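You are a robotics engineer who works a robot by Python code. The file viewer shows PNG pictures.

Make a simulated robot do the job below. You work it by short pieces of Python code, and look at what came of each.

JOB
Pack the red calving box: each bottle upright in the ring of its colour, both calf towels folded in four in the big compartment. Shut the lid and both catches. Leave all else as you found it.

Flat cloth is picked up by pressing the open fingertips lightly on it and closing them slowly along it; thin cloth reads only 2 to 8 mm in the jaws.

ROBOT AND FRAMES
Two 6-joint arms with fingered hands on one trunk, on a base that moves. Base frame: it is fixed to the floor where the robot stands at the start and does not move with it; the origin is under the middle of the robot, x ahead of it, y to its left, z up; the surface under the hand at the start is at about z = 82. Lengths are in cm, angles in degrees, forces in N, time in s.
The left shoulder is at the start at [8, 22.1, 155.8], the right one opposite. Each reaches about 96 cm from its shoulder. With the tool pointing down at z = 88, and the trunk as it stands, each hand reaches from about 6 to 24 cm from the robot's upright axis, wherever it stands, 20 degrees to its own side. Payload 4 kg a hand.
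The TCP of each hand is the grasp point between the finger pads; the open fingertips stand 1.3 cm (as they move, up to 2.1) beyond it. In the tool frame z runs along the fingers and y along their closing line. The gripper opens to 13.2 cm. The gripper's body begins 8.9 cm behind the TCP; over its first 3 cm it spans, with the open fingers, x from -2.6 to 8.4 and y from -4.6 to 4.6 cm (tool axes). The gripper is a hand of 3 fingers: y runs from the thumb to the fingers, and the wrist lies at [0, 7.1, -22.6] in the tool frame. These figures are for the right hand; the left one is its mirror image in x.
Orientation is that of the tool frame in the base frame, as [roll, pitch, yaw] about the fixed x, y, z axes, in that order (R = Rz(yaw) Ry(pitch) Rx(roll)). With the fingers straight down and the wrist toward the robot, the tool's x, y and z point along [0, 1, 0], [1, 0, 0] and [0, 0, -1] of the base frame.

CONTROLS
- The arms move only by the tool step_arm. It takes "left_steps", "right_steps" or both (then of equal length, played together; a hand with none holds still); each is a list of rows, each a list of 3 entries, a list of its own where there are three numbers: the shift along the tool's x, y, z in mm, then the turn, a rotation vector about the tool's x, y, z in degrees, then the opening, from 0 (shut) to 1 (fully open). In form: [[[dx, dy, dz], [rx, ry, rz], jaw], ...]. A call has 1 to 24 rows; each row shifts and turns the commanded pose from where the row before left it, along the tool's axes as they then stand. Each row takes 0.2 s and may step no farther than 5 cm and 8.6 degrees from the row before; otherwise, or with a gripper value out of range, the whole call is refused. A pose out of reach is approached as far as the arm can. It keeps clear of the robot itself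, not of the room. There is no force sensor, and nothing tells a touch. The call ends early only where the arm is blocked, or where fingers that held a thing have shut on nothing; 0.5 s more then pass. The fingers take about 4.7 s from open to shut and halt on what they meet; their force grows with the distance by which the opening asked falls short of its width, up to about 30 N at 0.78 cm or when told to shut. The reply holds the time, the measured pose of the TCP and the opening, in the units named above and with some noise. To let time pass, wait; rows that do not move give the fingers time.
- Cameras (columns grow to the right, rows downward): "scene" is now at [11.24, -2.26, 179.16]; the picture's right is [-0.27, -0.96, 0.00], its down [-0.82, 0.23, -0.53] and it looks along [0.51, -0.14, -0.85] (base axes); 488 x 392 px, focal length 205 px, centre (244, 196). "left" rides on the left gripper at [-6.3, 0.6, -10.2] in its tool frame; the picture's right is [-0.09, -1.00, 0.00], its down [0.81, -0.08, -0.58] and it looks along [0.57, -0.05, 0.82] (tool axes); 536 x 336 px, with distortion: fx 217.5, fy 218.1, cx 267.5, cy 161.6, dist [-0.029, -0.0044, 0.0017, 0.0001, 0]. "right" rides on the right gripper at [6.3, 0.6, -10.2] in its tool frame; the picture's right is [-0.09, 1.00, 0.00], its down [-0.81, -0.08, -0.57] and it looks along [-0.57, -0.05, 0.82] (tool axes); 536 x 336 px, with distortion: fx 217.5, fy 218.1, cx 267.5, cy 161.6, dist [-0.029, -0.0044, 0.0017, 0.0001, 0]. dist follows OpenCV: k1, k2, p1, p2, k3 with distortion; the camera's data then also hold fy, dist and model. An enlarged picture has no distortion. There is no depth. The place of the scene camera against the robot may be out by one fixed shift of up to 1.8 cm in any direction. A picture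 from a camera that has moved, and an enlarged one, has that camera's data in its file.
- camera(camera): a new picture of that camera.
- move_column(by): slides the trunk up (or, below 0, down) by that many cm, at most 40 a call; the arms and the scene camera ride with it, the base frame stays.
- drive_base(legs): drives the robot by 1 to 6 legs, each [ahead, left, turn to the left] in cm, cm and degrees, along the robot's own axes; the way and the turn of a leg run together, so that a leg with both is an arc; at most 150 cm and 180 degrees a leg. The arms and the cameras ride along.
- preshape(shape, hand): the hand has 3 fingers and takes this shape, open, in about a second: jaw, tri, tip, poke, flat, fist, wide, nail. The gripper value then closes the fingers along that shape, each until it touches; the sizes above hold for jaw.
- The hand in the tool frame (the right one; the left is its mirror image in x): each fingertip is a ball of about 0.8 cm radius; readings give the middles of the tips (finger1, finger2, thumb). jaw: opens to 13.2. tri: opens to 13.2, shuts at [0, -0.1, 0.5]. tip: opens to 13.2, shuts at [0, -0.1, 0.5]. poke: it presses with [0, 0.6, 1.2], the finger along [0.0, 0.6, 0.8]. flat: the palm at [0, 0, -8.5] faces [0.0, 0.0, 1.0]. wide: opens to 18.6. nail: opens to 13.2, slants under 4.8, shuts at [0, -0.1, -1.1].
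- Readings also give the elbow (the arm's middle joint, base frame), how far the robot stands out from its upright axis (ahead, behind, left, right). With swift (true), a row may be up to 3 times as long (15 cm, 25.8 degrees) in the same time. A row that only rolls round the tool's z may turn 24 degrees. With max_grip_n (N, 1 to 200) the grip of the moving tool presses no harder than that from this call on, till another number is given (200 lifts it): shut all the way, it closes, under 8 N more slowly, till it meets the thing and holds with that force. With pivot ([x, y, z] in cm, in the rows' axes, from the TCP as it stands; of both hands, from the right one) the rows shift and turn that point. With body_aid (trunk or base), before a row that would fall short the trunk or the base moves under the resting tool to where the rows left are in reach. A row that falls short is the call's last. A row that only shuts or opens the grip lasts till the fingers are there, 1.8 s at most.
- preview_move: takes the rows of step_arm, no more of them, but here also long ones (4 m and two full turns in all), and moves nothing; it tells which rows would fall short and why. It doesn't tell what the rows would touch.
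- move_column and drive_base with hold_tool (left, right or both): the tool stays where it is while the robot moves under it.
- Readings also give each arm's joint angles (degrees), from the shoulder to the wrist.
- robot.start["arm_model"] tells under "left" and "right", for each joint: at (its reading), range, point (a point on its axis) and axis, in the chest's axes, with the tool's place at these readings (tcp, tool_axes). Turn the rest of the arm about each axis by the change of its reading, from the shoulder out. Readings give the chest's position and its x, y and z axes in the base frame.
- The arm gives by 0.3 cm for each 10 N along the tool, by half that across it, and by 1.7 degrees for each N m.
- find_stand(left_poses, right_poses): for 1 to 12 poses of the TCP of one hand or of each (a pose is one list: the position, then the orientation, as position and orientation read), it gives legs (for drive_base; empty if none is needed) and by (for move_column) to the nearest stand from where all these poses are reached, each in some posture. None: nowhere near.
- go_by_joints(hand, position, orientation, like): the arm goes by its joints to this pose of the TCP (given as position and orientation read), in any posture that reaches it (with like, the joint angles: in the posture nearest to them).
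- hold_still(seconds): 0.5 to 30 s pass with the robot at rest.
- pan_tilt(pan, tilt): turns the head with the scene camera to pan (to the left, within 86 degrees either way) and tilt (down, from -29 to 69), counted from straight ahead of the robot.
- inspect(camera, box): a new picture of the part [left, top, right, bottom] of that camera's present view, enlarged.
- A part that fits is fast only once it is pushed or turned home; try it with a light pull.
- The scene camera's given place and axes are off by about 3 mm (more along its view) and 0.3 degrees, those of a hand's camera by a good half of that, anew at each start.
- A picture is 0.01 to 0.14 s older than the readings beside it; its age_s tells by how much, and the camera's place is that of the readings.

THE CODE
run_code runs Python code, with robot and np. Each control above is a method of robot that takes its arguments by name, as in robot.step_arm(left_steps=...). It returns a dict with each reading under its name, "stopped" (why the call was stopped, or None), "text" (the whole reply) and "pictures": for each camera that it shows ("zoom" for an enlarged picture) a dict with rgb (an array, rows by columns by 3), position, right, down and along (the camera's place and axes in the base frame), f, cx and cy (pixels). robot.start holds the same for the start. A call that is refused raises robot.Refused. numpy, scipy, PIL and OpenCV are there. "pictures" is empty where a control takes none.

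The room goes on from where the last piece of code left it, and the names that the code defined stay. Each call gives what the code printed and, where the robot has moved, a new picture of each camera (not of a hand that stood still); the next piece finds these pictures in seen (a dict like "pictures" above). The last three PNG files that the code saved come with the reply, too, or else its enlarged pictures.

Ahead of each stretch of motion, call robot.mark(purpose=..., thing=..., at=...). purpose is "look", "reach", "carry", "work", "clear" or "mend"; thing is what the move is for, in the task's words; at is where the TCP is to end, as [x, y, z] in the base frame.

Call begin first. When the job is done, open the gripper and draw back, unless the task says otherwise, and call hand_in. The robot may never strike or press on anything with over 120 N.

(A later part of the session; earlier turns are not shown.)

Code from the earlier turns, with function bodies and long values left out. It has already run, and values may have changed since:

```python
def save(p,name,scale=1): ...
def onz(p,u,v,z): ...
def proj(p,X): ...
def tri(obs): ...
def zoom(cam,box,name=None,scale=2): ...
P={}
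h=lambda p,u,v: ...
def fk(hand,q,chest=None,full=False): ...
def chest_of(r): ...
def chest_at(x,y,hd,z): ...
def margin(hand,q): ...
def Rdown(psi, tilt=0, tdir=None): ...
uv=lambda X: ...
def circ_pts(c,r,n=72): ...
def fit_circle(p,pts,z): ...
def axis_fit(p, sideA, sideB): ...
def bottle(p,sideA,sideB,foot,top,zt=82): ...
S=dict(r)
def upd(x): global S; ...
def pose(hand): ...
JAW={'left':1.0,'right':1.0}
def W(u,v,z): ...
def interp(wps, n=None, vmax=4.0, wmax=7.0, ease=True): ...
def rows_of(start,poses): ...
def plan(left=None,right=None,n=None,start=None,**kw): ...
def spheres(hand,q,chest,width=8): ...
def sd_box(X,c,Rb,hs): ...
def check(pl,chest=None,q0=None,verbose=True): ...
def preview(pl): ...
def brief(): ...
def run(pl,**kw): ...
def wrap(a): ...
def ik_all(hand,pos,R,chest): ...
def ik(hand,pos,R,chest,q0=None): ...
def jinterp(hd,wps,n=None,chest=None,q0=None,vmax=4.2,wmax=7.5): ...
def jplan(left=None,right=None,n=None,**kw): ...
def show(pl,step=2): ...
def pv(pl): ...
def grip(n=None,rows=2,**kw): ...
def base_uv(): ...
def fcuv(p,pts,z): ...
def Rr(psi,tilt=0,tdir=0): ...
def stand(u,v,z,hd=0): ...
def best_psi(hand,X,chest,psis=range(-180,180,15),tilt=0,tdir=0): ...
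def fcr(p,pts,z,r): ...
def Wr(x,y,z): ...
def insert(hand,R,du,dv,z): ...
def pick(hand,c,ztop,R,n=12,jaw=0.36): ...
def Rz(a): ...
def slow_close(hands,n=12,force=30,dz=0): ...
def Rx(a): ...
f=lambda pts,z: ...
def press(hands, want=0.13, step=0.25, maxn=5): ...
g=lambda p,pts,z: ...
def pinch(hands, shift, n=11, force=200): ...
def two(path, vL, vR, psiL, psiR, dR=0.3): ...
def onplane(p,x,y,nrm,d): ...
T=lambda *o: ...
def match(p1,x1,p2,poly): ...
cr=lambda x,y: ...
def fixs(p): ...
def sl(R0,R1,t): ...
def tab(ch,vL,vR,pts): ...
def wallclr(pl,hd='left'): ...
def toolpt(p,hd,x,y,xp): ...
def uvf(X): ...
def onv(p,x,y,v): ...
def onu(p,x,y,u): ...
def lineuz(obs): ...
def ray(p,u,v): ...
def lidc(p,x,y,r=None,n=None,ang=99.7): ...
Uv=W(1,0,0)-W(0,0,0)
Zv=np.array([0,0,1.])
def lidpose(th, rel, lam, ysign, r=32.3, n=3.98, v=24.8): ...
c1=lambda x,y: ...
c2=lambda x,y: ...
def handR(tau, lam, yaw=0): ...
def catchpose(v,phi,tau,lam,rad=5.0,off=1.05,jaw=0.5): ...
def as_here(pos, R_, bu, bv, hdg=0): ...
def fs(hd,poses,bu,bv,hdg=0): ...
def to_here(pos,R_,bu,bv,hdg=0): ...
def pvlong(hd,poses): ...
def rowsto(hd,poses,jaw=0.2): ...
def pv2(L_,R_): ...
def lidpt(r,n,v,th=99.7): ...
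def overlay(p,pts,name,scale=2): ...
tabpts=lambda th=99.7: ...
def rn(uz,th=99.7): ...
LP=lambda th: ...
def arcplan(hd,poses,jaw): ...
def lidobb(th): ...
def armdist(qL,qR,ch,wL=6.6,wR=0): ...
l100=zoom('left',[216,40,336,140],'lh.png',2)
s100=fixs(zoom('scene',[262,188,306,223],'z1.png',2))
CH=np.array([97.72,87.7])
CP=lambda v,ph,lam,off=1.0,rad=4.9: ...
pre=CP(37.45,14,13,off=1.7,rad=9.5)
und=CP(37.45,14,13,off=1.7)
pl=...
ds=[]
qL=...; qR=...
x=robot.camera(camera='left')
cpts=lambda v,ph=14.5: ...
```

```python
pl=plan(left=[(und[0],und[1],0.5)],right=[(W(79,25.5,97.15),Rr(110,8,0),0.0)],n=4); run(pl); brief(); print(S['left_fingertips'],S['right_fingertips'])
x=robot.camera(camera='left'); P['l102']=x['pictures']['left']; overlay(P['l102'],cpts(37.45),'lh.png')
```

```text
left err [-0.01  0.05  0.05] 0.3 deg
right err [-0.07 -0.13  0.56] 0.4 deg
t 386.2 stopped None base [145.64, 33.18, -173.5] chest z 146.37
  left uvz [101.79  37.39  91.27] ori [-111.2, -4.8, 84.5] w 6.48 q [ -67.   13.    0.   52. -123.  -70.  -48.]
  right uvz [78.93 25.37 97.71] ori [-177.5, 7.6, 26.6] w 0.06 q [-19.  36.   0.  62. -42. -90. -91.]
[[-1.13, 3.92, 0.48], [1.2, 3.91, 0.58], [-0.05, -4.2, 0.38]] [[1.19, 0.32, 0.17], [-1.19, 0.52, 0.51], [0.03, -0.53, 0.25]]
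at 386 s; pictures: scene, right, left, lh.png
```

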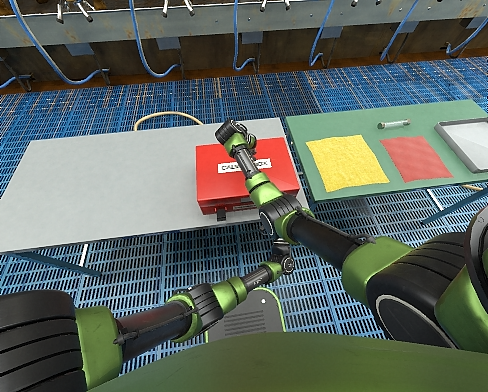

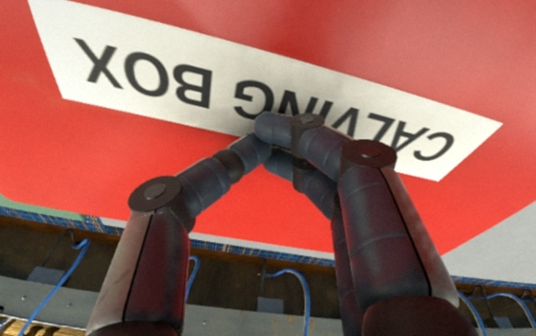

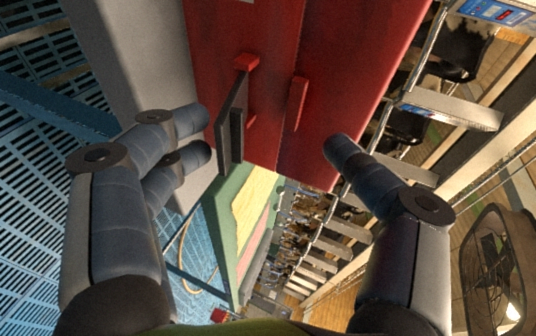

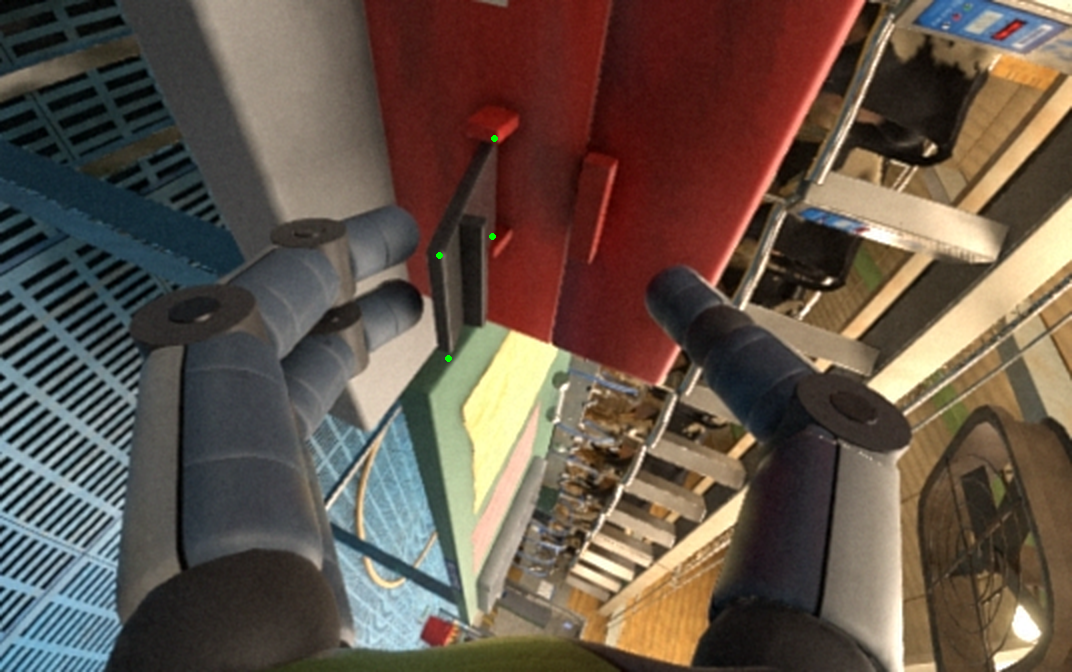

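```python
def catcharc(v,lam,endoff):
    ld=1.2*np.sin(np.radians(lam))
    return [CP(v,ph,lam,off=1.0+ld*np.sin(np.radians(ph))) for ph in (16,27,39,51,63,73,81,87)]+[CP(v,90,lam,off=1.0+ld-endoff/2),CP(v,90,lam,off=1.0+ld-endoff)]
ps_=catcharc(37.45,13,0.45)
robot.mark(purpose='work',thing='right catch',at=ps_[-1][0].round(1).tolist())
pl=arcplan('left',ps_,0.5); check(pl)
if pv(pl): run(pl)
CMDL=ps_[-1]
brief(); print(S['left_fingertips'])
P['l103']=zoom('left',[110,20,330,200],None); overlay(P['l103'],cpts(37.45,90),'lh.png')
```

```text
left 10 rows ikerr 0.00 margin 41 jump 3 q [ -61.   12.    0.   63. -122.  -60.  -55.] {'table': (6.8, 'hand(0, 4.05, -4.5)', 0), 'box': (5.6, 'hand(0, 4.05, -4.5)', 9), 'lid': (4.1, 'hand(0, 4.05, -4.5)', 9)}
preview ok
left err [0.39 0.03 0.01] 1.1 deg
t 388.6 stopped None base [145.65, 33.18, -173.6] chest z 146.38
  left uvz [97.85 37.37 96.59] ori [-112.5, -5.0, 85.1] w 6.59 q [ -62.   12.    0.   65. -120.  -60.  -57.]
  right uvz [78.94 25.37 97.72] ori [-177.4, 7.8, 26.7] w 0.0 q [-19.  36.   0.  62. -42. -90. -91.]
[[-1.13, 4.36, 0.46], [1.19, 4.12, 0.62], [-0.05, -4.2, 0.38]]
at 389 s; pictures: scene, left, lh.png
```

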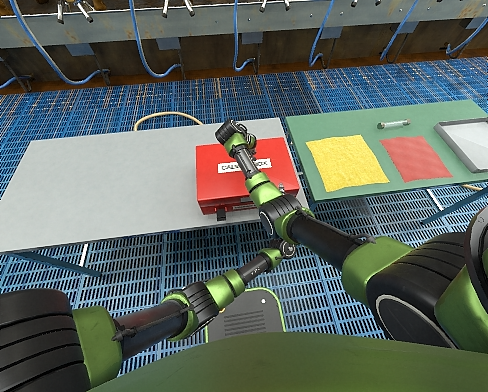

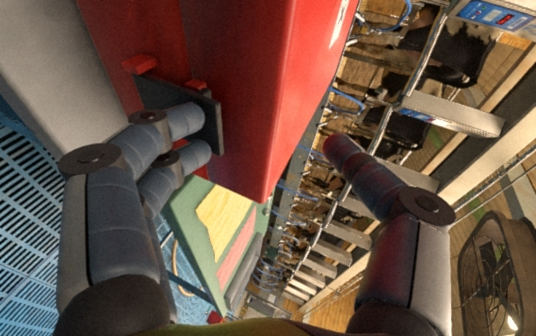

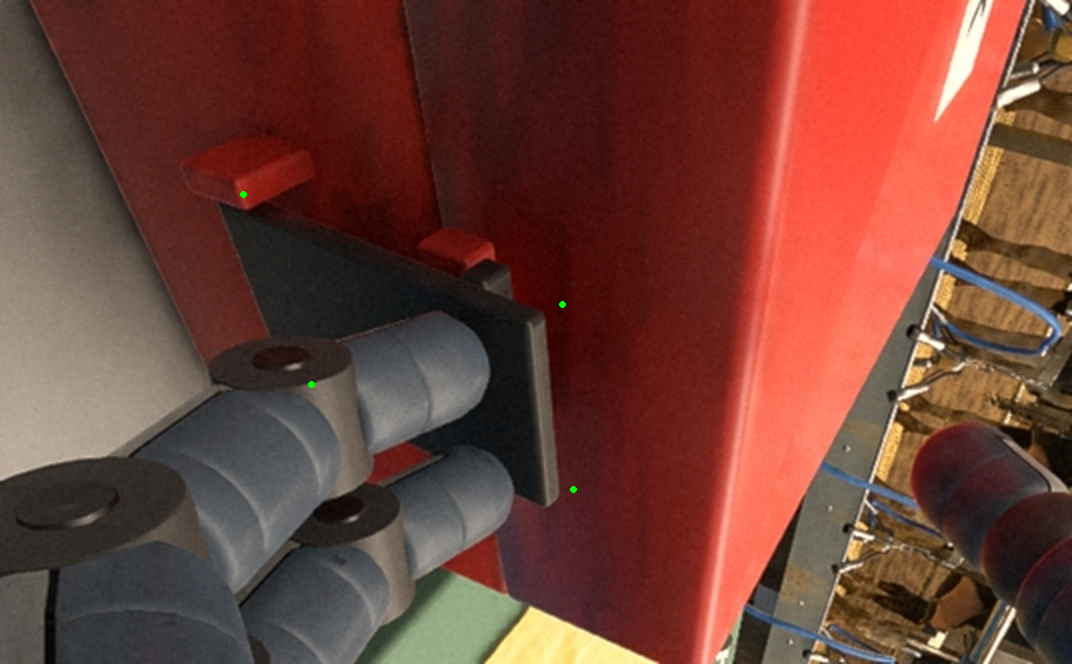

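```python
p=zoom('left',[125,45,245,125],'lh.png',2); P['l104']=p
p3=P['l103']
for nm,xy in (('tip inner',(545,312)),('tip outer',(528,323)),('edge inner',(400,258)),('edge inner',(262,206)),('lip top out',(470,266)),('lip top in',(493,242)),('lip bottom out',(417,245)),('rib tip top',(510,270)),('rib tip bot',(486,260))):
    print(nm,onv(p3,xy[0]/2,xy[1]/2,35.5))
```

```text
tip inner [97.8 35.5 93.6]
tip outer [98.2 35.5 93.6]
edge inner [97.7 35.5 91. ]
edge inner [97.6 35.5 88.2]
lip top out [97.4 35.5 92. ]
lip top in [96.6 35.5 91.9]
lip bottom out [97.3 35.5 91. ]
rib tip top [97.1 35.5 92.6]
rib tip bot [97.1 35.5 92.1]
at 389 s; pictures: lh.png
```

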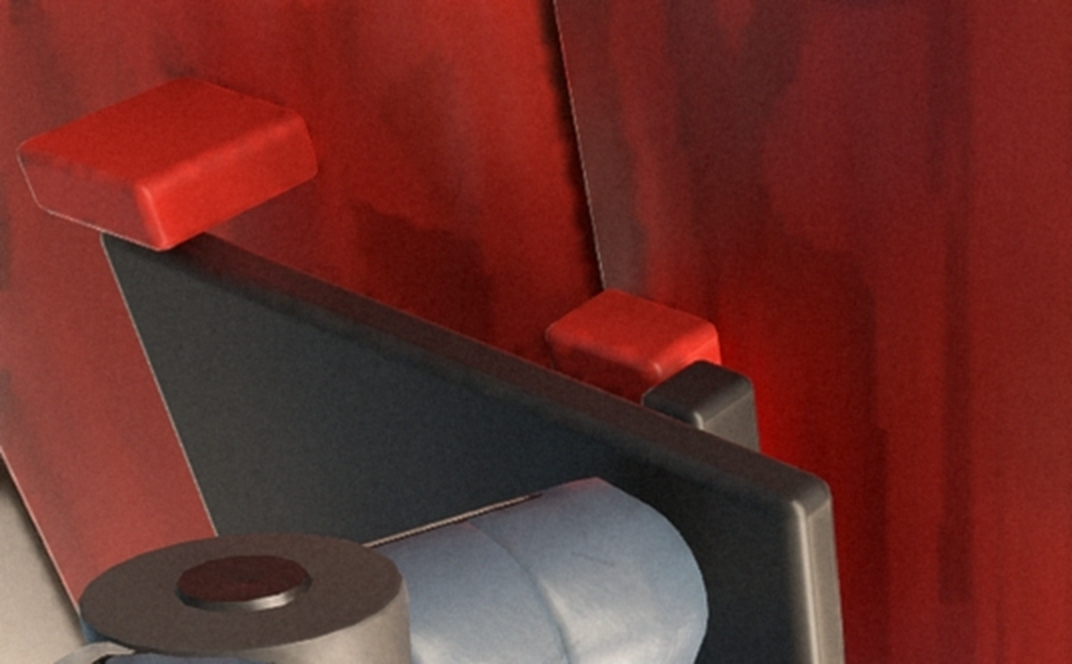

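```python
def nudge(**kw):
    st={hd+'_steps':[[(pose(hd)[1].T@np.array(d_)*10/2).round(3).tolist(),[0,0,0],JAW[hd]]]*2 for hd,d_ in kw.items()}
    x=upd(robot.step_arm(**st)); print(x['stopped'],{hd:uv(pose(hd)[0]) for hd in kw})
nudge(left=-0.5*Uv+0.1*Zv,right=-0.25*Zv); print(S['left_fingertips'],S['left_orientation'])
p=zoom('left',[125,45,245,125],'lh.png',2); P['l105']=p
```

```text
None {'left': array([97.7 , 37.36, 96.75]), 'right': array([78.96, 25.31, 97.69])}
[[-1.3, 4.51, 0.46], [1.19, 4.12, 0.62], [-0.05, -4.2, 0.38]] [-113.2, -5.1, 85.2]
at 390 s; pictures: scene, lh.png
```

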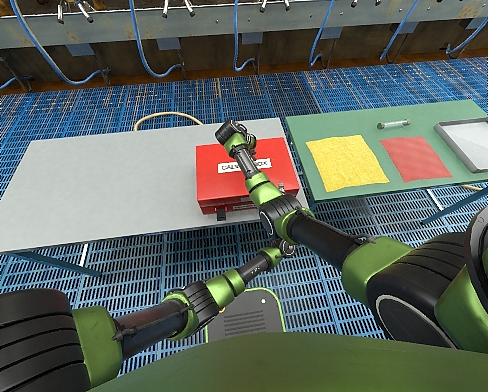

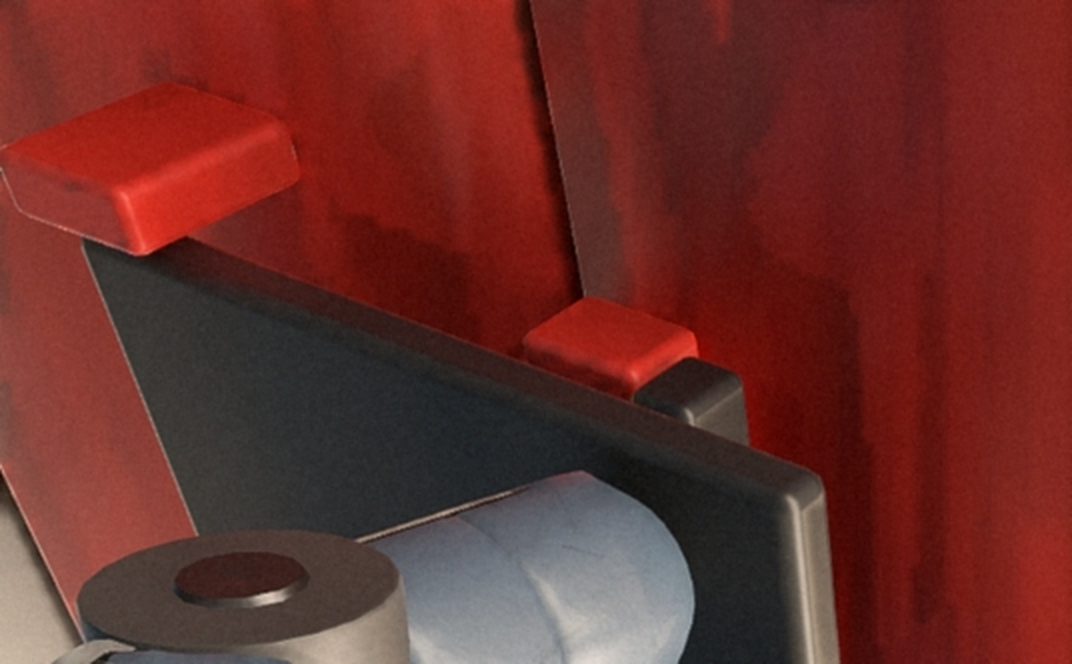

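```python
def onv2(p,x,y,v):
    o_,d_=ray(p,x/2,y/2); o_=uvf(o_); d_=uvf(d_); return (o_+d_*(v-o_[1])/d_[1])[[0,2]]
for p,pts in ((P['l104'],[(205,233),(826,482),(752,380),(718,325),(655,370),(606,290)]),(P['l105'],[(187,238),(820,475),(742,378),(697,335),(633,378),(584,297)])):
    r_=[onv2(p,*xy,35.5) for xy in pts]; d_=r_[1]-r_[0]
    print('angle %.1f'%np.degrees(np.arctan2(d_[1],d_[0])),'root',r_[0],'tip',r_[1],'rib tip',r_[2],'lip in',r_[3],'lip out',r_[4],'lip base',r_[5])
```

```text
angle 86.3 root [97.51 88.13] tip [97.87 93.62] rib tip [97.08 92.52] lip in [96.58 91.9 ] lip out [97.33 91.9 ] lip base [96.61 90.96]
angle 88.6 root [97.51 88.16] tip [97.64 93.63] rib tip [96.92 92.53] lip in [96.61 91.93] lip out [97.33 91.92] lip base [96.62 90.96]
at 390 s; pictures: none, as the robot has not moved
```

```python
nudge(left=-0.45*Uv+0.05*Zv); print(S['left_fingertips'],S['left_orientation'],uv(pose('right')[0]))
p=zoom('left',[120,45,240,125],'lh.png',2); P['l106']=p
```

```text
None {'left': array([97.51, 37.37, 96.62])}
[[-1.18, 4.45, 0.47], [1.19, 4.12, 0.62], [-0.05, -4.2, 0.38]] [-113.7, -5.1, 85.3] [79.03 25.32 97.52]
at 391 s; pictures: scene, lh.png
```

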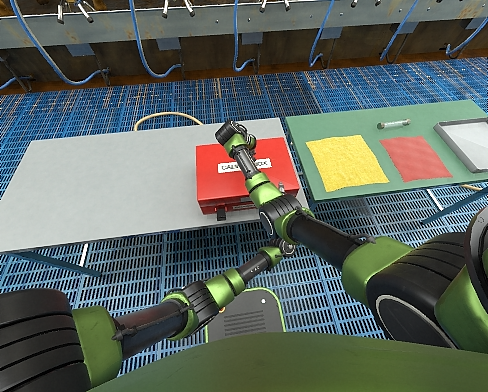

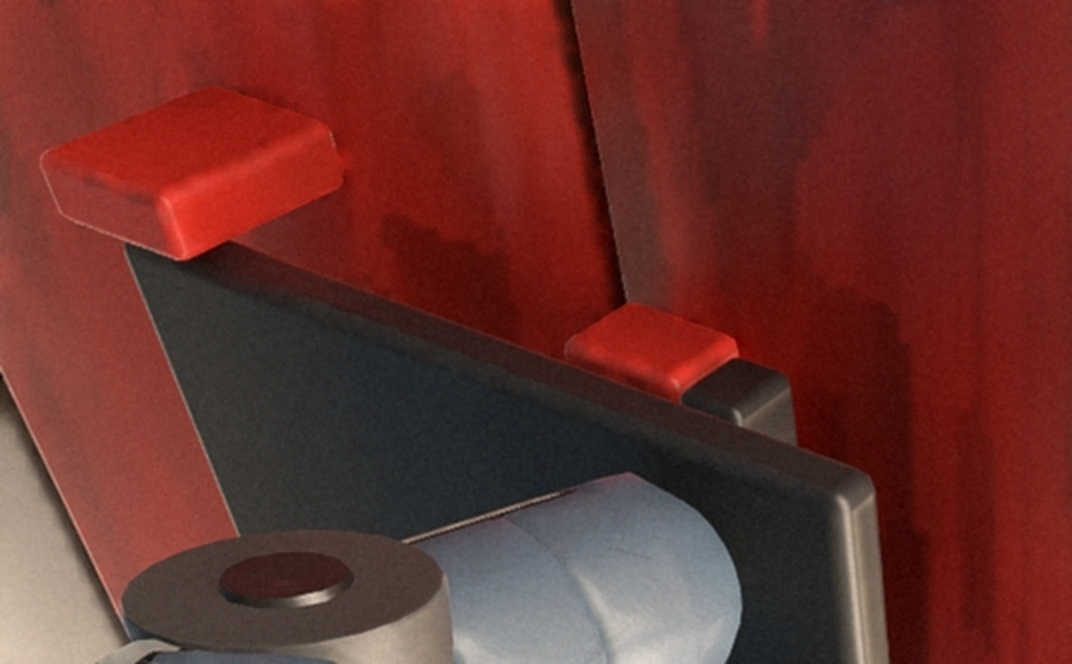

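```python
def catchang(p,pts,v):
    r_=[onv2(p,*xy,v) for xy in pts]; d_=r_[1]-r_[0]
    print('angle %.1f'%np.degrees(np.arctan2(d_[1],d_[0])),'root',r_[0],'tip',r_[1],'rib tip',r_[2],'lip in',r_[3],'lip out',r_[4],'lip base',r_[5])
catchang(P['l106'],[(228,241),(870,475),(789,379),(737,342),(675,386),(625,303)],35.5)
```

```text
angle 89.8 root [97.48 88.11] tip [97.49 93.63] rib tip [96.8  92.51] lip in [96.59 91.92] lip out [97.31 91.93] lip base [96.59 90.94]
at 391 s; pictures: none, as the robot has not moved
```

```python
bk=CP(36.3,90,12,off=4.6)
robot.mark(purpose='clear',thing='right catch',at=bk[0].round(1).tolist())
# rows start from the commanded pose, which lies ahead of the measured one by the arm's give
cmdL=(CMDL[0]-0.95*Uv+0.15*Zv,CMDL[1],0.5)
pl=plan(left=[(bk[0],bk[1],0.5)],start={'left':cmdL},vmax=2.0); run(pl); brief()
p=zoom('left',[150,40,290,140],'lh.png',2); P['l107']=p
```

```text
left err [-0.03  0.02 -0.  ] 0.2 deg
t 392.5 stopped None base [145.63, 33.18, -173.5] chest z 146.37
  left uvz [101.21  36.22  96.58] ori [-111.5, -4.5, 85.7] w 6.51 q [ -66.    8.    0.   69. -118.  -64.  -60.]
  right uvz [78.87 25.41 97.53] ori [-177.4, 7.7, 26.7] w 0.5 q [-19.  36.   0.  62. -42. -90. -91.]
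at 392 s; pictures: scene, right, left, lh.png
```

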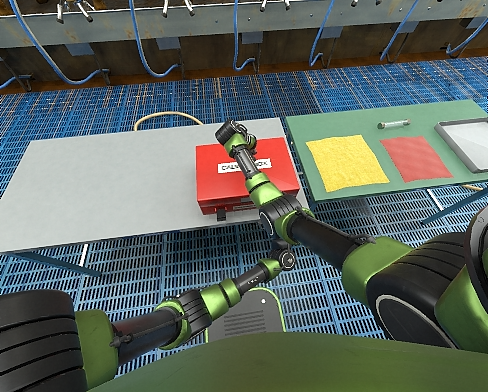

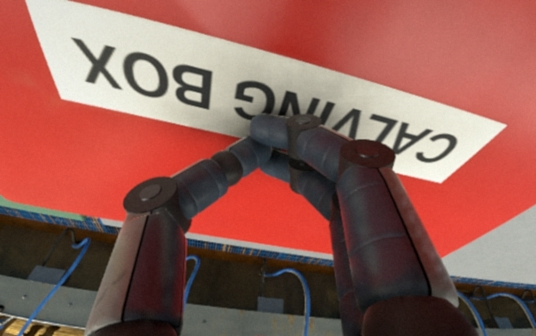

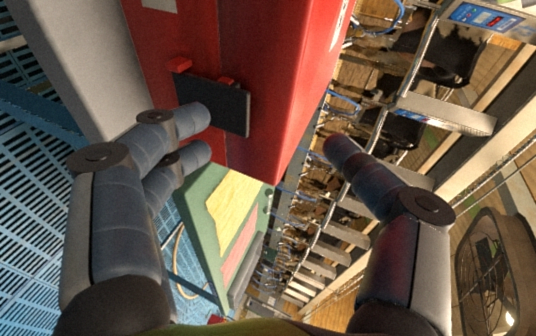

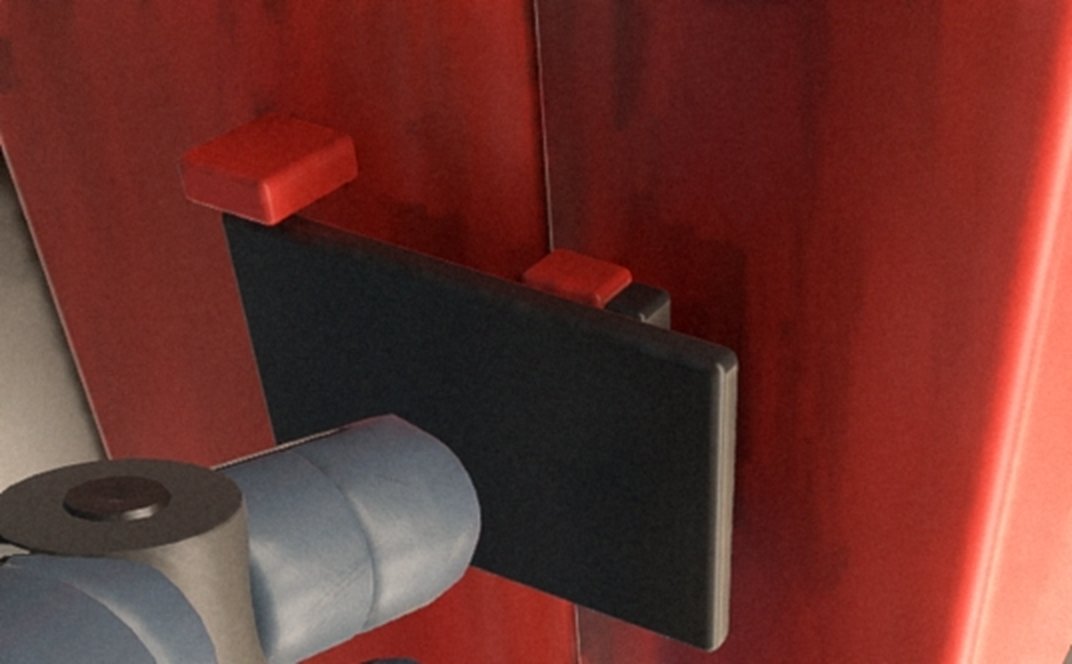

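```python
catchang(P['l107'],[(299,213),(733,351),(668,292),(630,274),(598,295),(556,249)],35.5)
print(S['right_fingertips'])
```

```text
angle 89.2 root [97.48 88.19] tip [97.56 93.62] rib tip [96.82 92.47] lip in [96.69 91.94] lip out [97.29 91.88] lip base [96.64 90.97]
[[1.13, 0.12, 0.11], [-1.2, 0.21, 0.4], [0.04, -0.57, -0.07]]
at 392 s; pictures: none, as the robot has not moved
```

```python
s99=P['s99']; print([uv(onz(*h(s99,*xy),89.45)) for xy in ((188,639),(252,633),(605,587),(666,581))])
vL=11.6
pre=CP(vL,14,2,off=1.7,rad=8.5); und=CP(vL,14,2,off=1.7)
pl=plan(left=[(W(105.5,30,95.6),handR(68,10),0.5),(W(107.3,18.5,93.3),handR(68,5),0.5),(pre[0],pre[1],0.5)],vmax=3.6); check(pl)
if pv(pl):
    robot.mark(purpose='reach',thing='left catch',at=und[0].round(1).tolist())
    run(pl)
x=robot.camera(camera='left'); P['l108']=x['pictures']['left']
P['l109']=zoom('left',[150,10,330,150],None); overlay(P['l109'],cpts(vL),'lh.png')
```

```text
[array([103.42,   9.94,  89.45]), array([103.55,  13.8 ,  89.45]), array([103.48,  35.62,  89.45]), array([103.59,  39.44,  89.45])]
left 9 rows ikerr 0.00 margin 39 jump 5 q [ -53.  -20.    0.   89. -124.  -64.  -53.] {'table': (9.6, 'hand(0, 4.05, -4.5)', 8), 'box': (10.2, 'hand(0, 4.05, -4.5)', 0), 'lid': (8.5, 'hand(0, -4.05, -4.5)', 0)}
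preview ok
left err [ 0.06 -0.01  0.1 ] 0.4 deg
at 396 s; pictures: scene, right, left, lh.png
```

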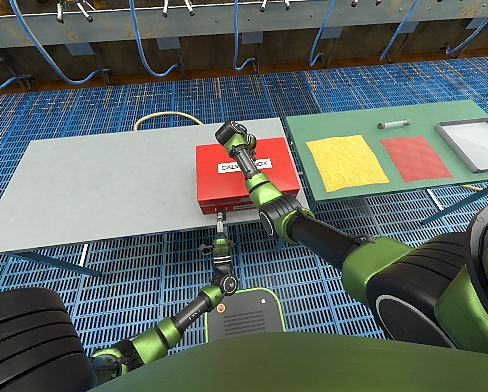

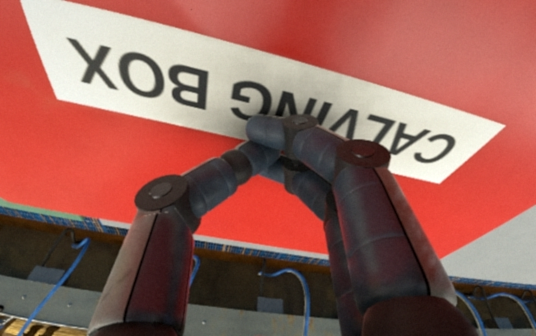

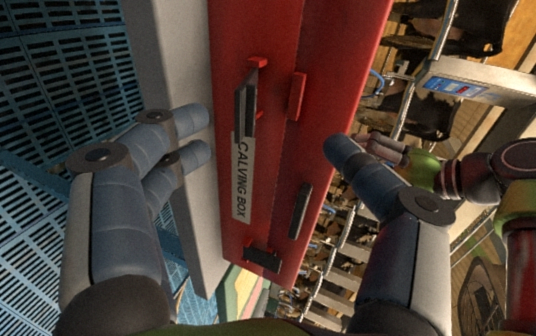

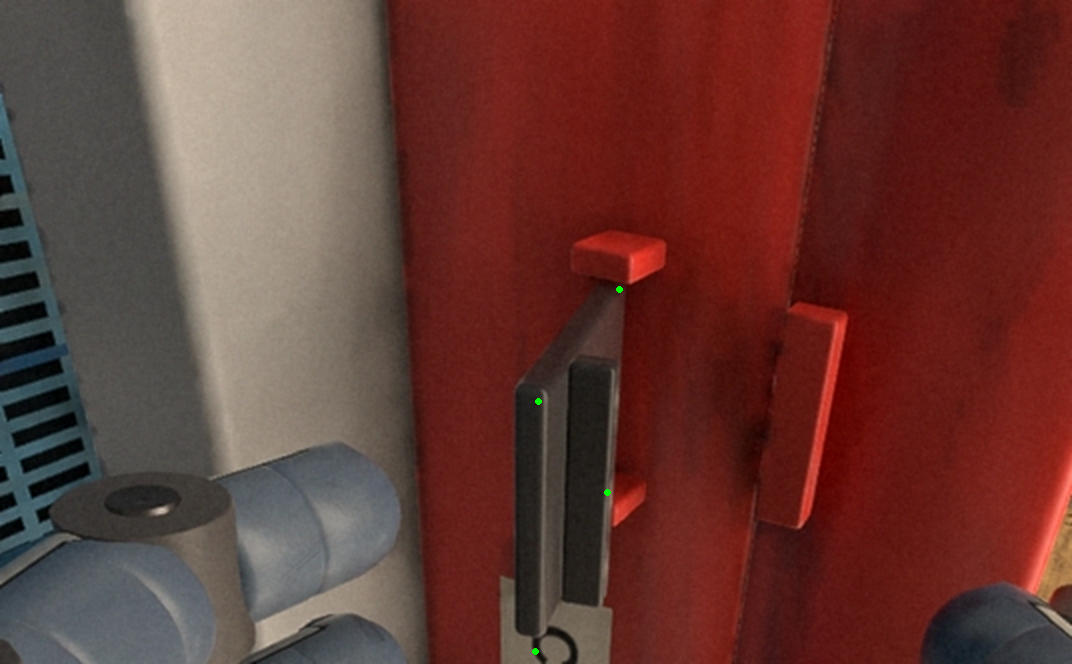

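```python
vL=11.45; ld=1.2*np.sin(np.radians(2))
ps_=[CP(vL,14,2,off=1.7,rad=7.0),CP(vL,14,2,off=1.6,rad=5.3)]+catcharc(vL,2,0.6)+[CP(vL,90,2,off=1.0+ld-0.95,rad=5.0),CP(vL,90,2,off=1.0+ld-1.3,rad=5.05)]
robot.mark(purpose='work',thing='left catch',at=ps_[-1][0].round(1).tolist())
pl=arcplan('left',ps_,0.5); check(pl)
if pv(pl): run(pl)
CMDL=ps_[-1]; brief(); print(S['left_fingertips'])
p=zoom('left',[115,55,245,145],'lh.png',2); P['l110']=p
```

```text
left 14 rows ikerr 0.00 margin 35 jump 5 q [ -38.  -14.    0.   93. -129.  -46.  -53.] {'table': (6.9, 'hand(0, 4.05, -4.5)', 1), 'box': (5.0, 'hand(0, 4.05, -4.5)', 13), 'lid': (3.2, 'hand(0, 4.05, -4.5)', 13)}
preview ok
left err [ 0.83  0.03 -0.01] 1.5 deg
t 398.9 stopped None base [145.66, 33.19, -173.5] chest z 146.37
  left uvz [97.22 11.47 96.73] ori [-113.5, -0.6, 95.1] w 6.78 q [ -40.  -15.    0.   95. -125.  -46.  -56.]
  right uvz [79.02 25.33 97.46] ori [-177.3, 7.9, 26.8] w 0.0 q [-19.  36.   0.  61. -42. -89. -91.]
[[-1.21, 4.38, 0.44], [1.18, 4.47, 0.49], [-0.05, -4.2, 0.38]]
at 399 s; pictures: scene, left, lh.png
```

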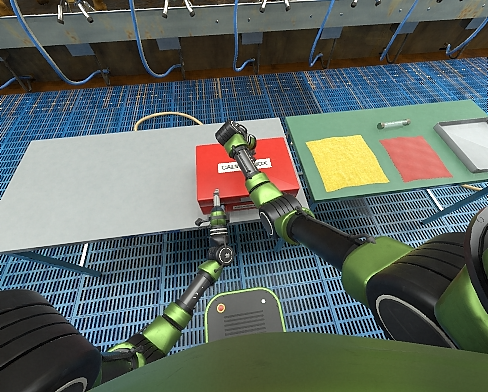

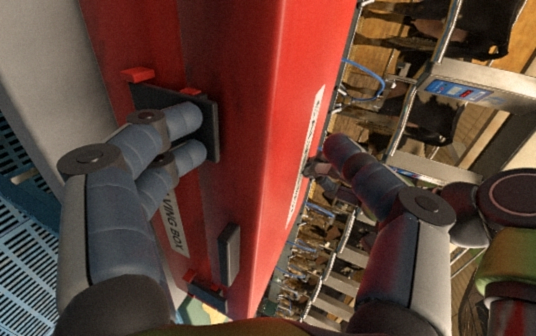

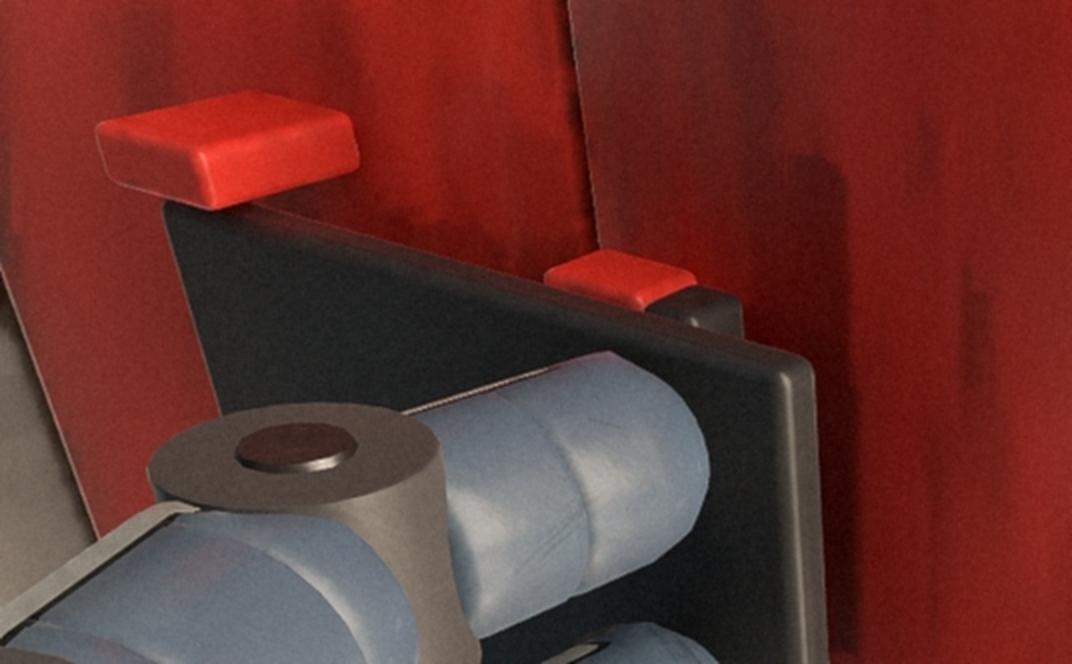

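```python
for v_ in (9.5,9.65): catchang(P['l110'],[(253,203),(810,359),(742,301),(695,279),(640,297),(607,250)],v_)
```

```text
angle 89.5 root [97.47 88.12] tip [97.52 93.67] rib tip [96.86 92.58] lip in [96.69 92.01] lip out [97.26 91.93] lip base [96.58 91.04]
angle 89.5 root [97.16 87.73] tip [97.22 93.45] rib tip [96.54 92.34] lip in [96.36 91.74] lip out [96.96 91.66] lip base [96.25 90.74]
at 399 s; pictures: none, as the robot has not moved
```

```python
st={'left':(CMDL[0],CMDL[1],0.5),'right':(W(79,25.5,96.9),Rr(110,8,0),0.0)}
pl=plan(left=[(W(102,11.2,97.2),CMDL[1],0.55),(W(108,6,100),handR(60,3),0.75),(W(113,-4,104),handR(50,6),1.0)],
        right=[(W(80,26.5,102),Rr(109,8,0),0.1),(W(95,43,106),Rr(100,8,-10),0.55),(W(114,64,105),Rr(90,6,-30),1.0)],start=st,vmax=3.6)
check(pl)
if pv(pl):
    robot.mark(purpose='clear',thing='calving box',at=W(113,-4,104).round(1).tolist())
    run(pl)
brief()
s111=fixs(zoom('scene',[190,130,330,242],'z1.png',2))
s112=fixs(zoom('scene',[205,180,295,235],'z2.png',2))
x=robot.camera(camera='left'); P['l111']=x['pictures']['left']; save(P['l111'],'lh.png',2)
```

```text
left 17 rows ikerr 0.00 margin -11 jump 125 q [   1.  -51.    0.  136.  -49.    8. -127.] {'table': (9.9, 'hand(0, 4.078384122743882, -4.5)', 0), 'box': (5.8, 'hand(0, 4.078384122743882, -4.5)', 0), 'lid': (4.2, 'hand(0, 4.078384122743882, -4.5)', 0)}
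right 17 rows ikerr 0.00 margin 8 jump 8 q [  35.   -3.    0.  131.  -32.  -96. -136.] {'table': (18.9, 'hand(0, 2.5311970702067264, -4.5)', 0), 'box': (11.2, 'hand(0, 2.5311970702067264, -4.5)', 0), 'lid': (4.9, 'hand(0, 2.5311970702067264, -4.5)', 0)}
['left hand would fall short: row 17 (row 17: joint 4 at its end (1 is at the shoulder); short by 0.8 cm and 1.0 degrees; another posture of the arm reaches the last pose; with body_aid the robot looks for a place from which the rows are in reach)']
t 398.9 stopped None base [145.66, 33.19, -173.5] chest z 146.37
  left uvz [97.22 11.47 96.73] ori [-113.5, -0.6, 95.1] w 6.78 q [ -40.  -15.    0.   95. -125.  -46.  -56.]
  right uvz [79.02 25.33 97.46] ori [-177.3, 7.9, 26.8] w 0.0 q [-19.  36.   0.  61. -42. -89. -91.]
at 399 s; pictures: scene, z1.png, z2.png, lh.png
```

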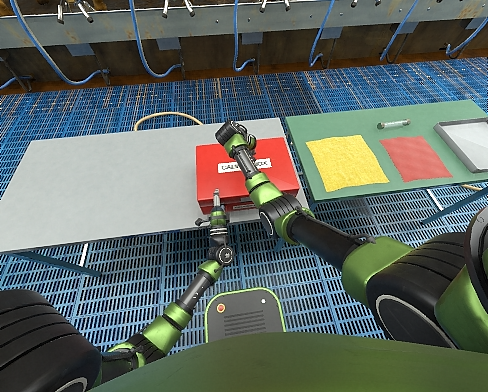

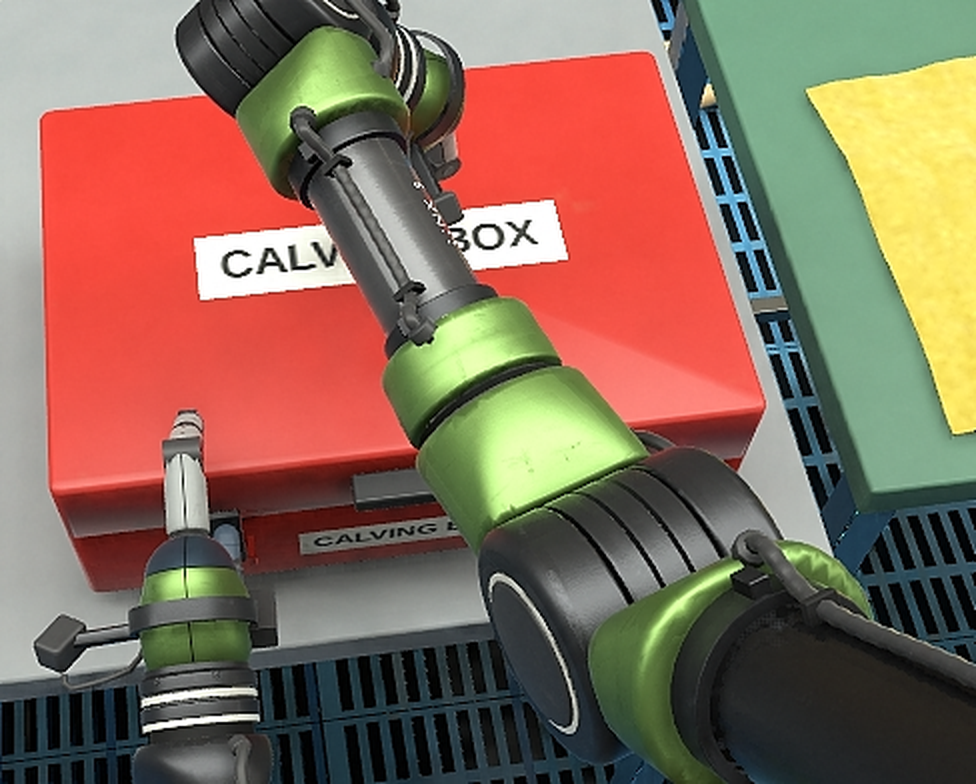

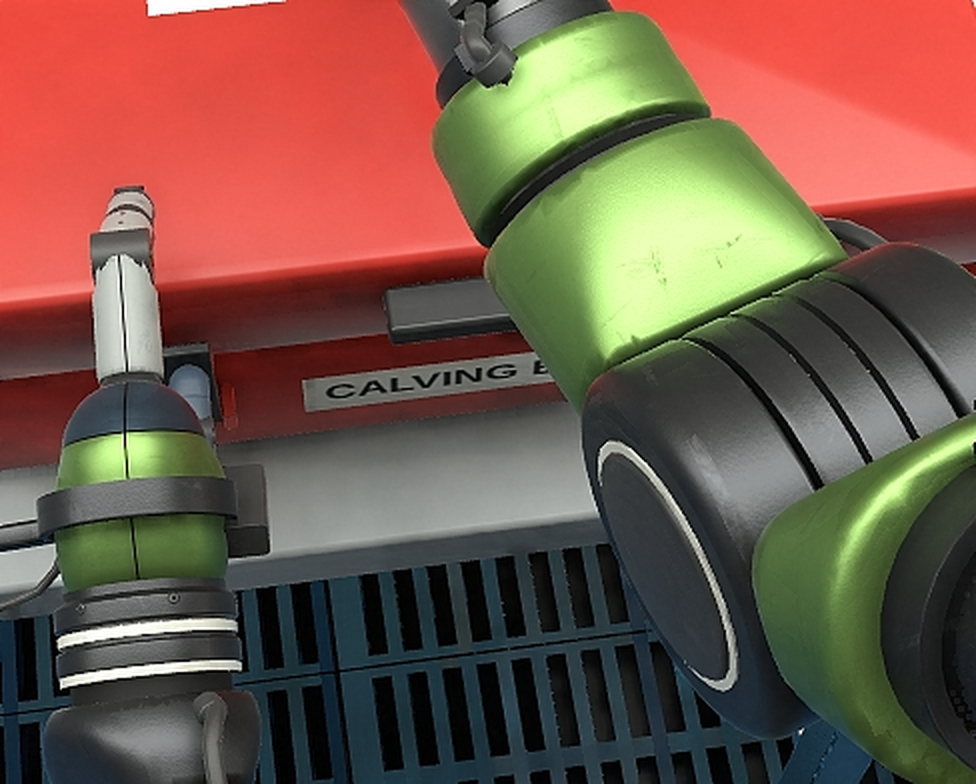

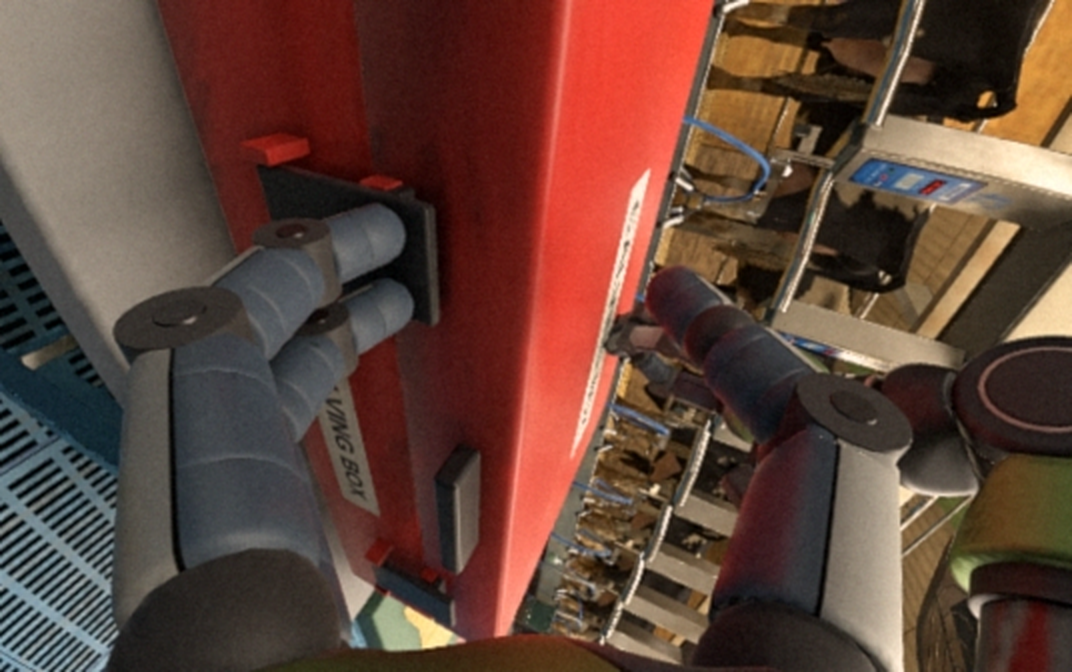

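```python
pl=plan(left=[(W(102,11.4,97.2),CMDL[1],0.55),(W(108,12,98.8),handR(64,2),0.75),(W(114,12.5,100.5),handR(60,2),1.0)],
        right=[(W(80,26.5,102),Rr(109,8,0),0.1),(W(95,43,106),Rr(100,8,-10),0.55),(W(114,64,105),Rr(90,6,-30),1.0)],start=st,vmax=3.6)
check(pl)
if pv(pl):
    robot.mark(purpose='clear',thing='calving box',at=W(114,12.5,100.5).round(1).tolist())
    run(pl)
brief()
s111=fixs(zoom('scene',[190,130,330,242],'z1.png',2))
x=robot.camera(camera='left'); P['l111']=x['pictures']['left']; save(P['l111'],'lh.png',2)
P['r111']=zoom('right',[416,110,536,230],'rh.png',2)
```

```text
left 17 rows ikerr 0.00 margin 32 jump 3 q [ -75.  -30.    0.  115. -101.  -74.  -82.] {'table': (9.9, 'hand(0, 4.069858164330071, -4.5)', 0), 'box': (5.5, 'hand(0, 4.069858164330071, -4.5)', 0), 'lid': (3.9, 'hand(0, 4.069858164330071, -4.5)', 0)}
right 17 rows ikerr 0.00 margin 8 jump 8 q [  35.   -3.    0.  131.  -32.  -96. -136.] {'table': (18.9, 'hand(0, 2.5311970702067264, -4.5)', 0), 'box': (11.2, 'hand(0, 2.5311970702067264, -4.5)', 0), 'lid': (4.9, 'hand(0, 2.5311970702067264, -4.5)', 0)}
preview ok
left err [ 0.    0.06 -0.02] 0.3 deg
right err [ 0.1  -0.13 -0.16] 0.5 deg
t 403.7 stopped None base [145.64, 33.18, -173.5] chest z 146.37
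  left uvz [114.    12.56 100.48] ori [-119.7, -0.9, 94.8] w 13.2 q [ -78.  -30.    0.  116. -102.  -77.  -82.]
  right uvz [114.1   63.87 104.84] ori [-177.4, 5.4, 6.7] w 13.15 q [  36.   -4.    0.  132.  -31.  -96. -136.]
at 404 s; pictures: scene, right, left, z1.png, lh.png, rh.png
```

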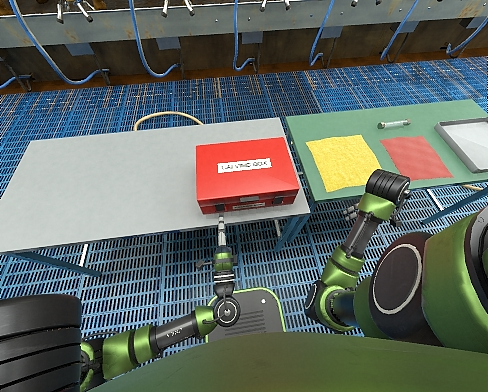

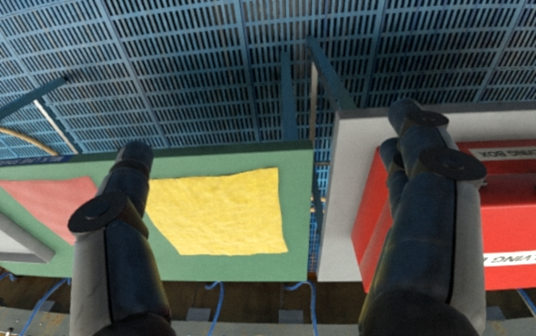

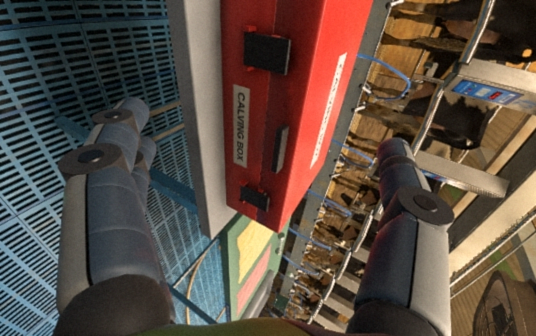

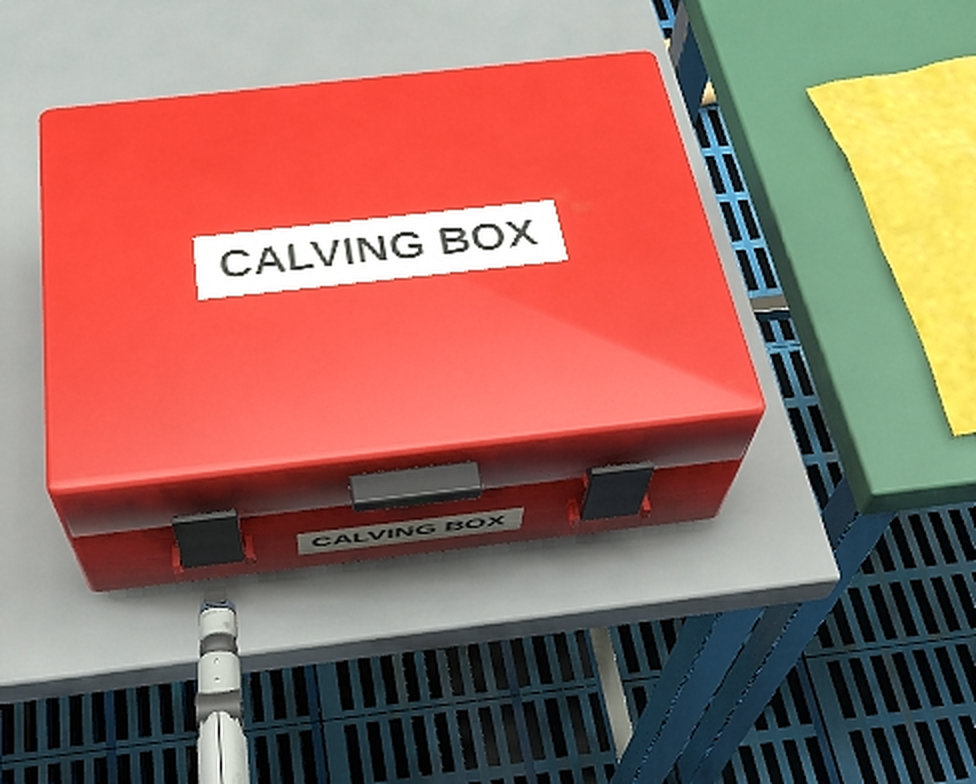

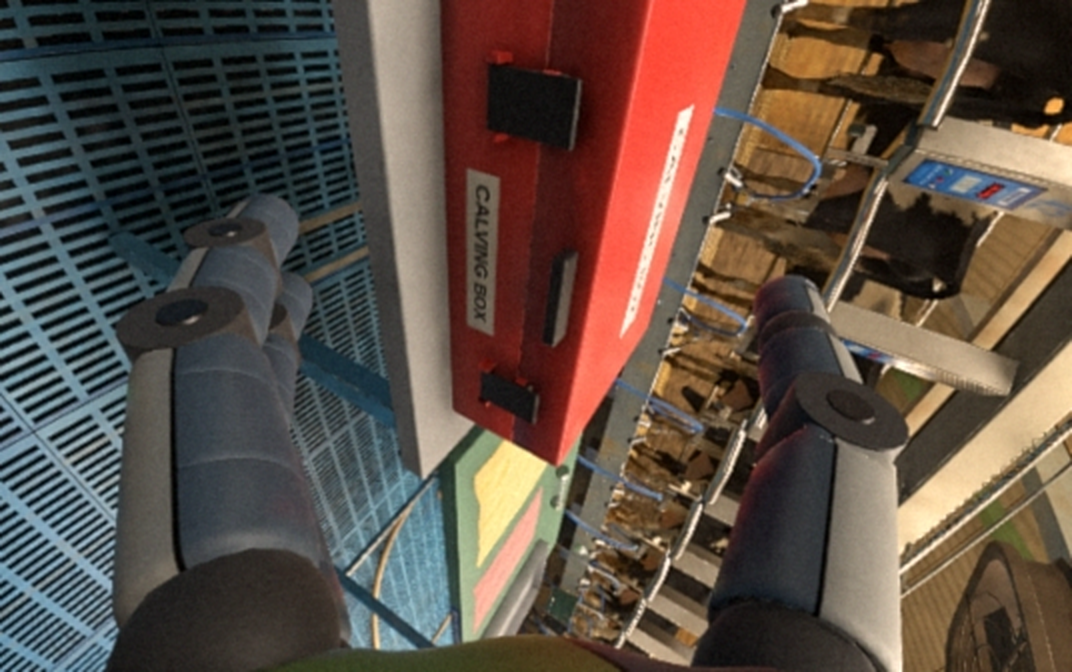

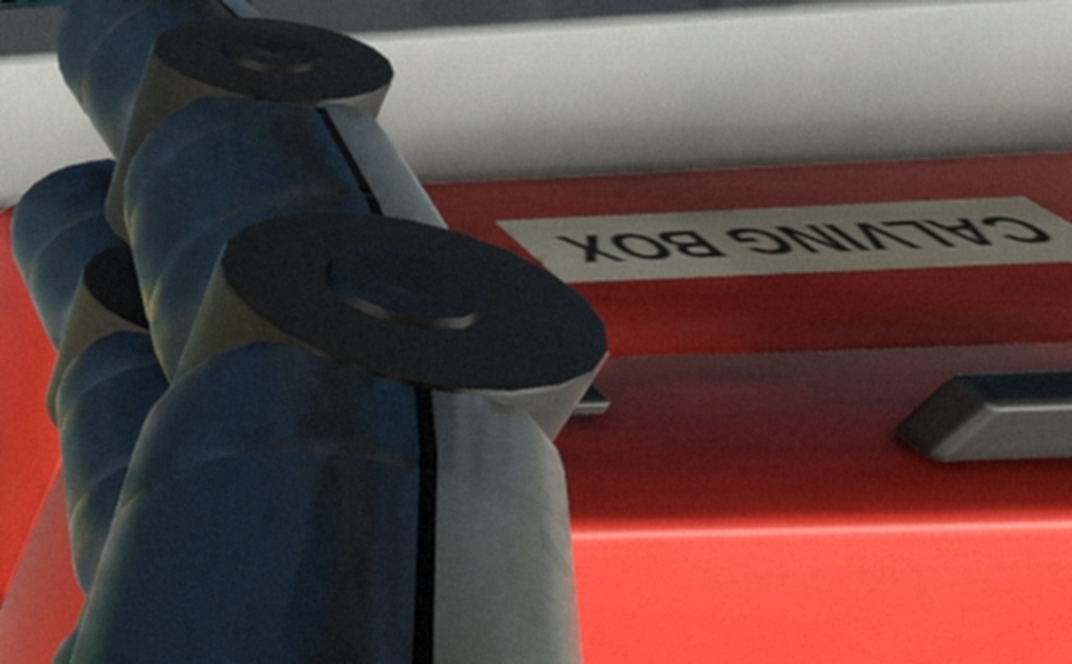

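```python
pA=zoom('left',[225,10,315,90],None); pB=zoom('left',[222,170,292,225],None)
CHs=CH.copy(); CH=np.array([97.68,87.65])
overlay(pA,cpts(11.45,90),'z1.png'); overlay(pB,cpts(37.45,90),'z2.png')
s113=zoom('scene',[208,185,292,220],'z3.png',2)
```

```text
at 404 s; pictures: z1.png, z2.png, z3.png
```

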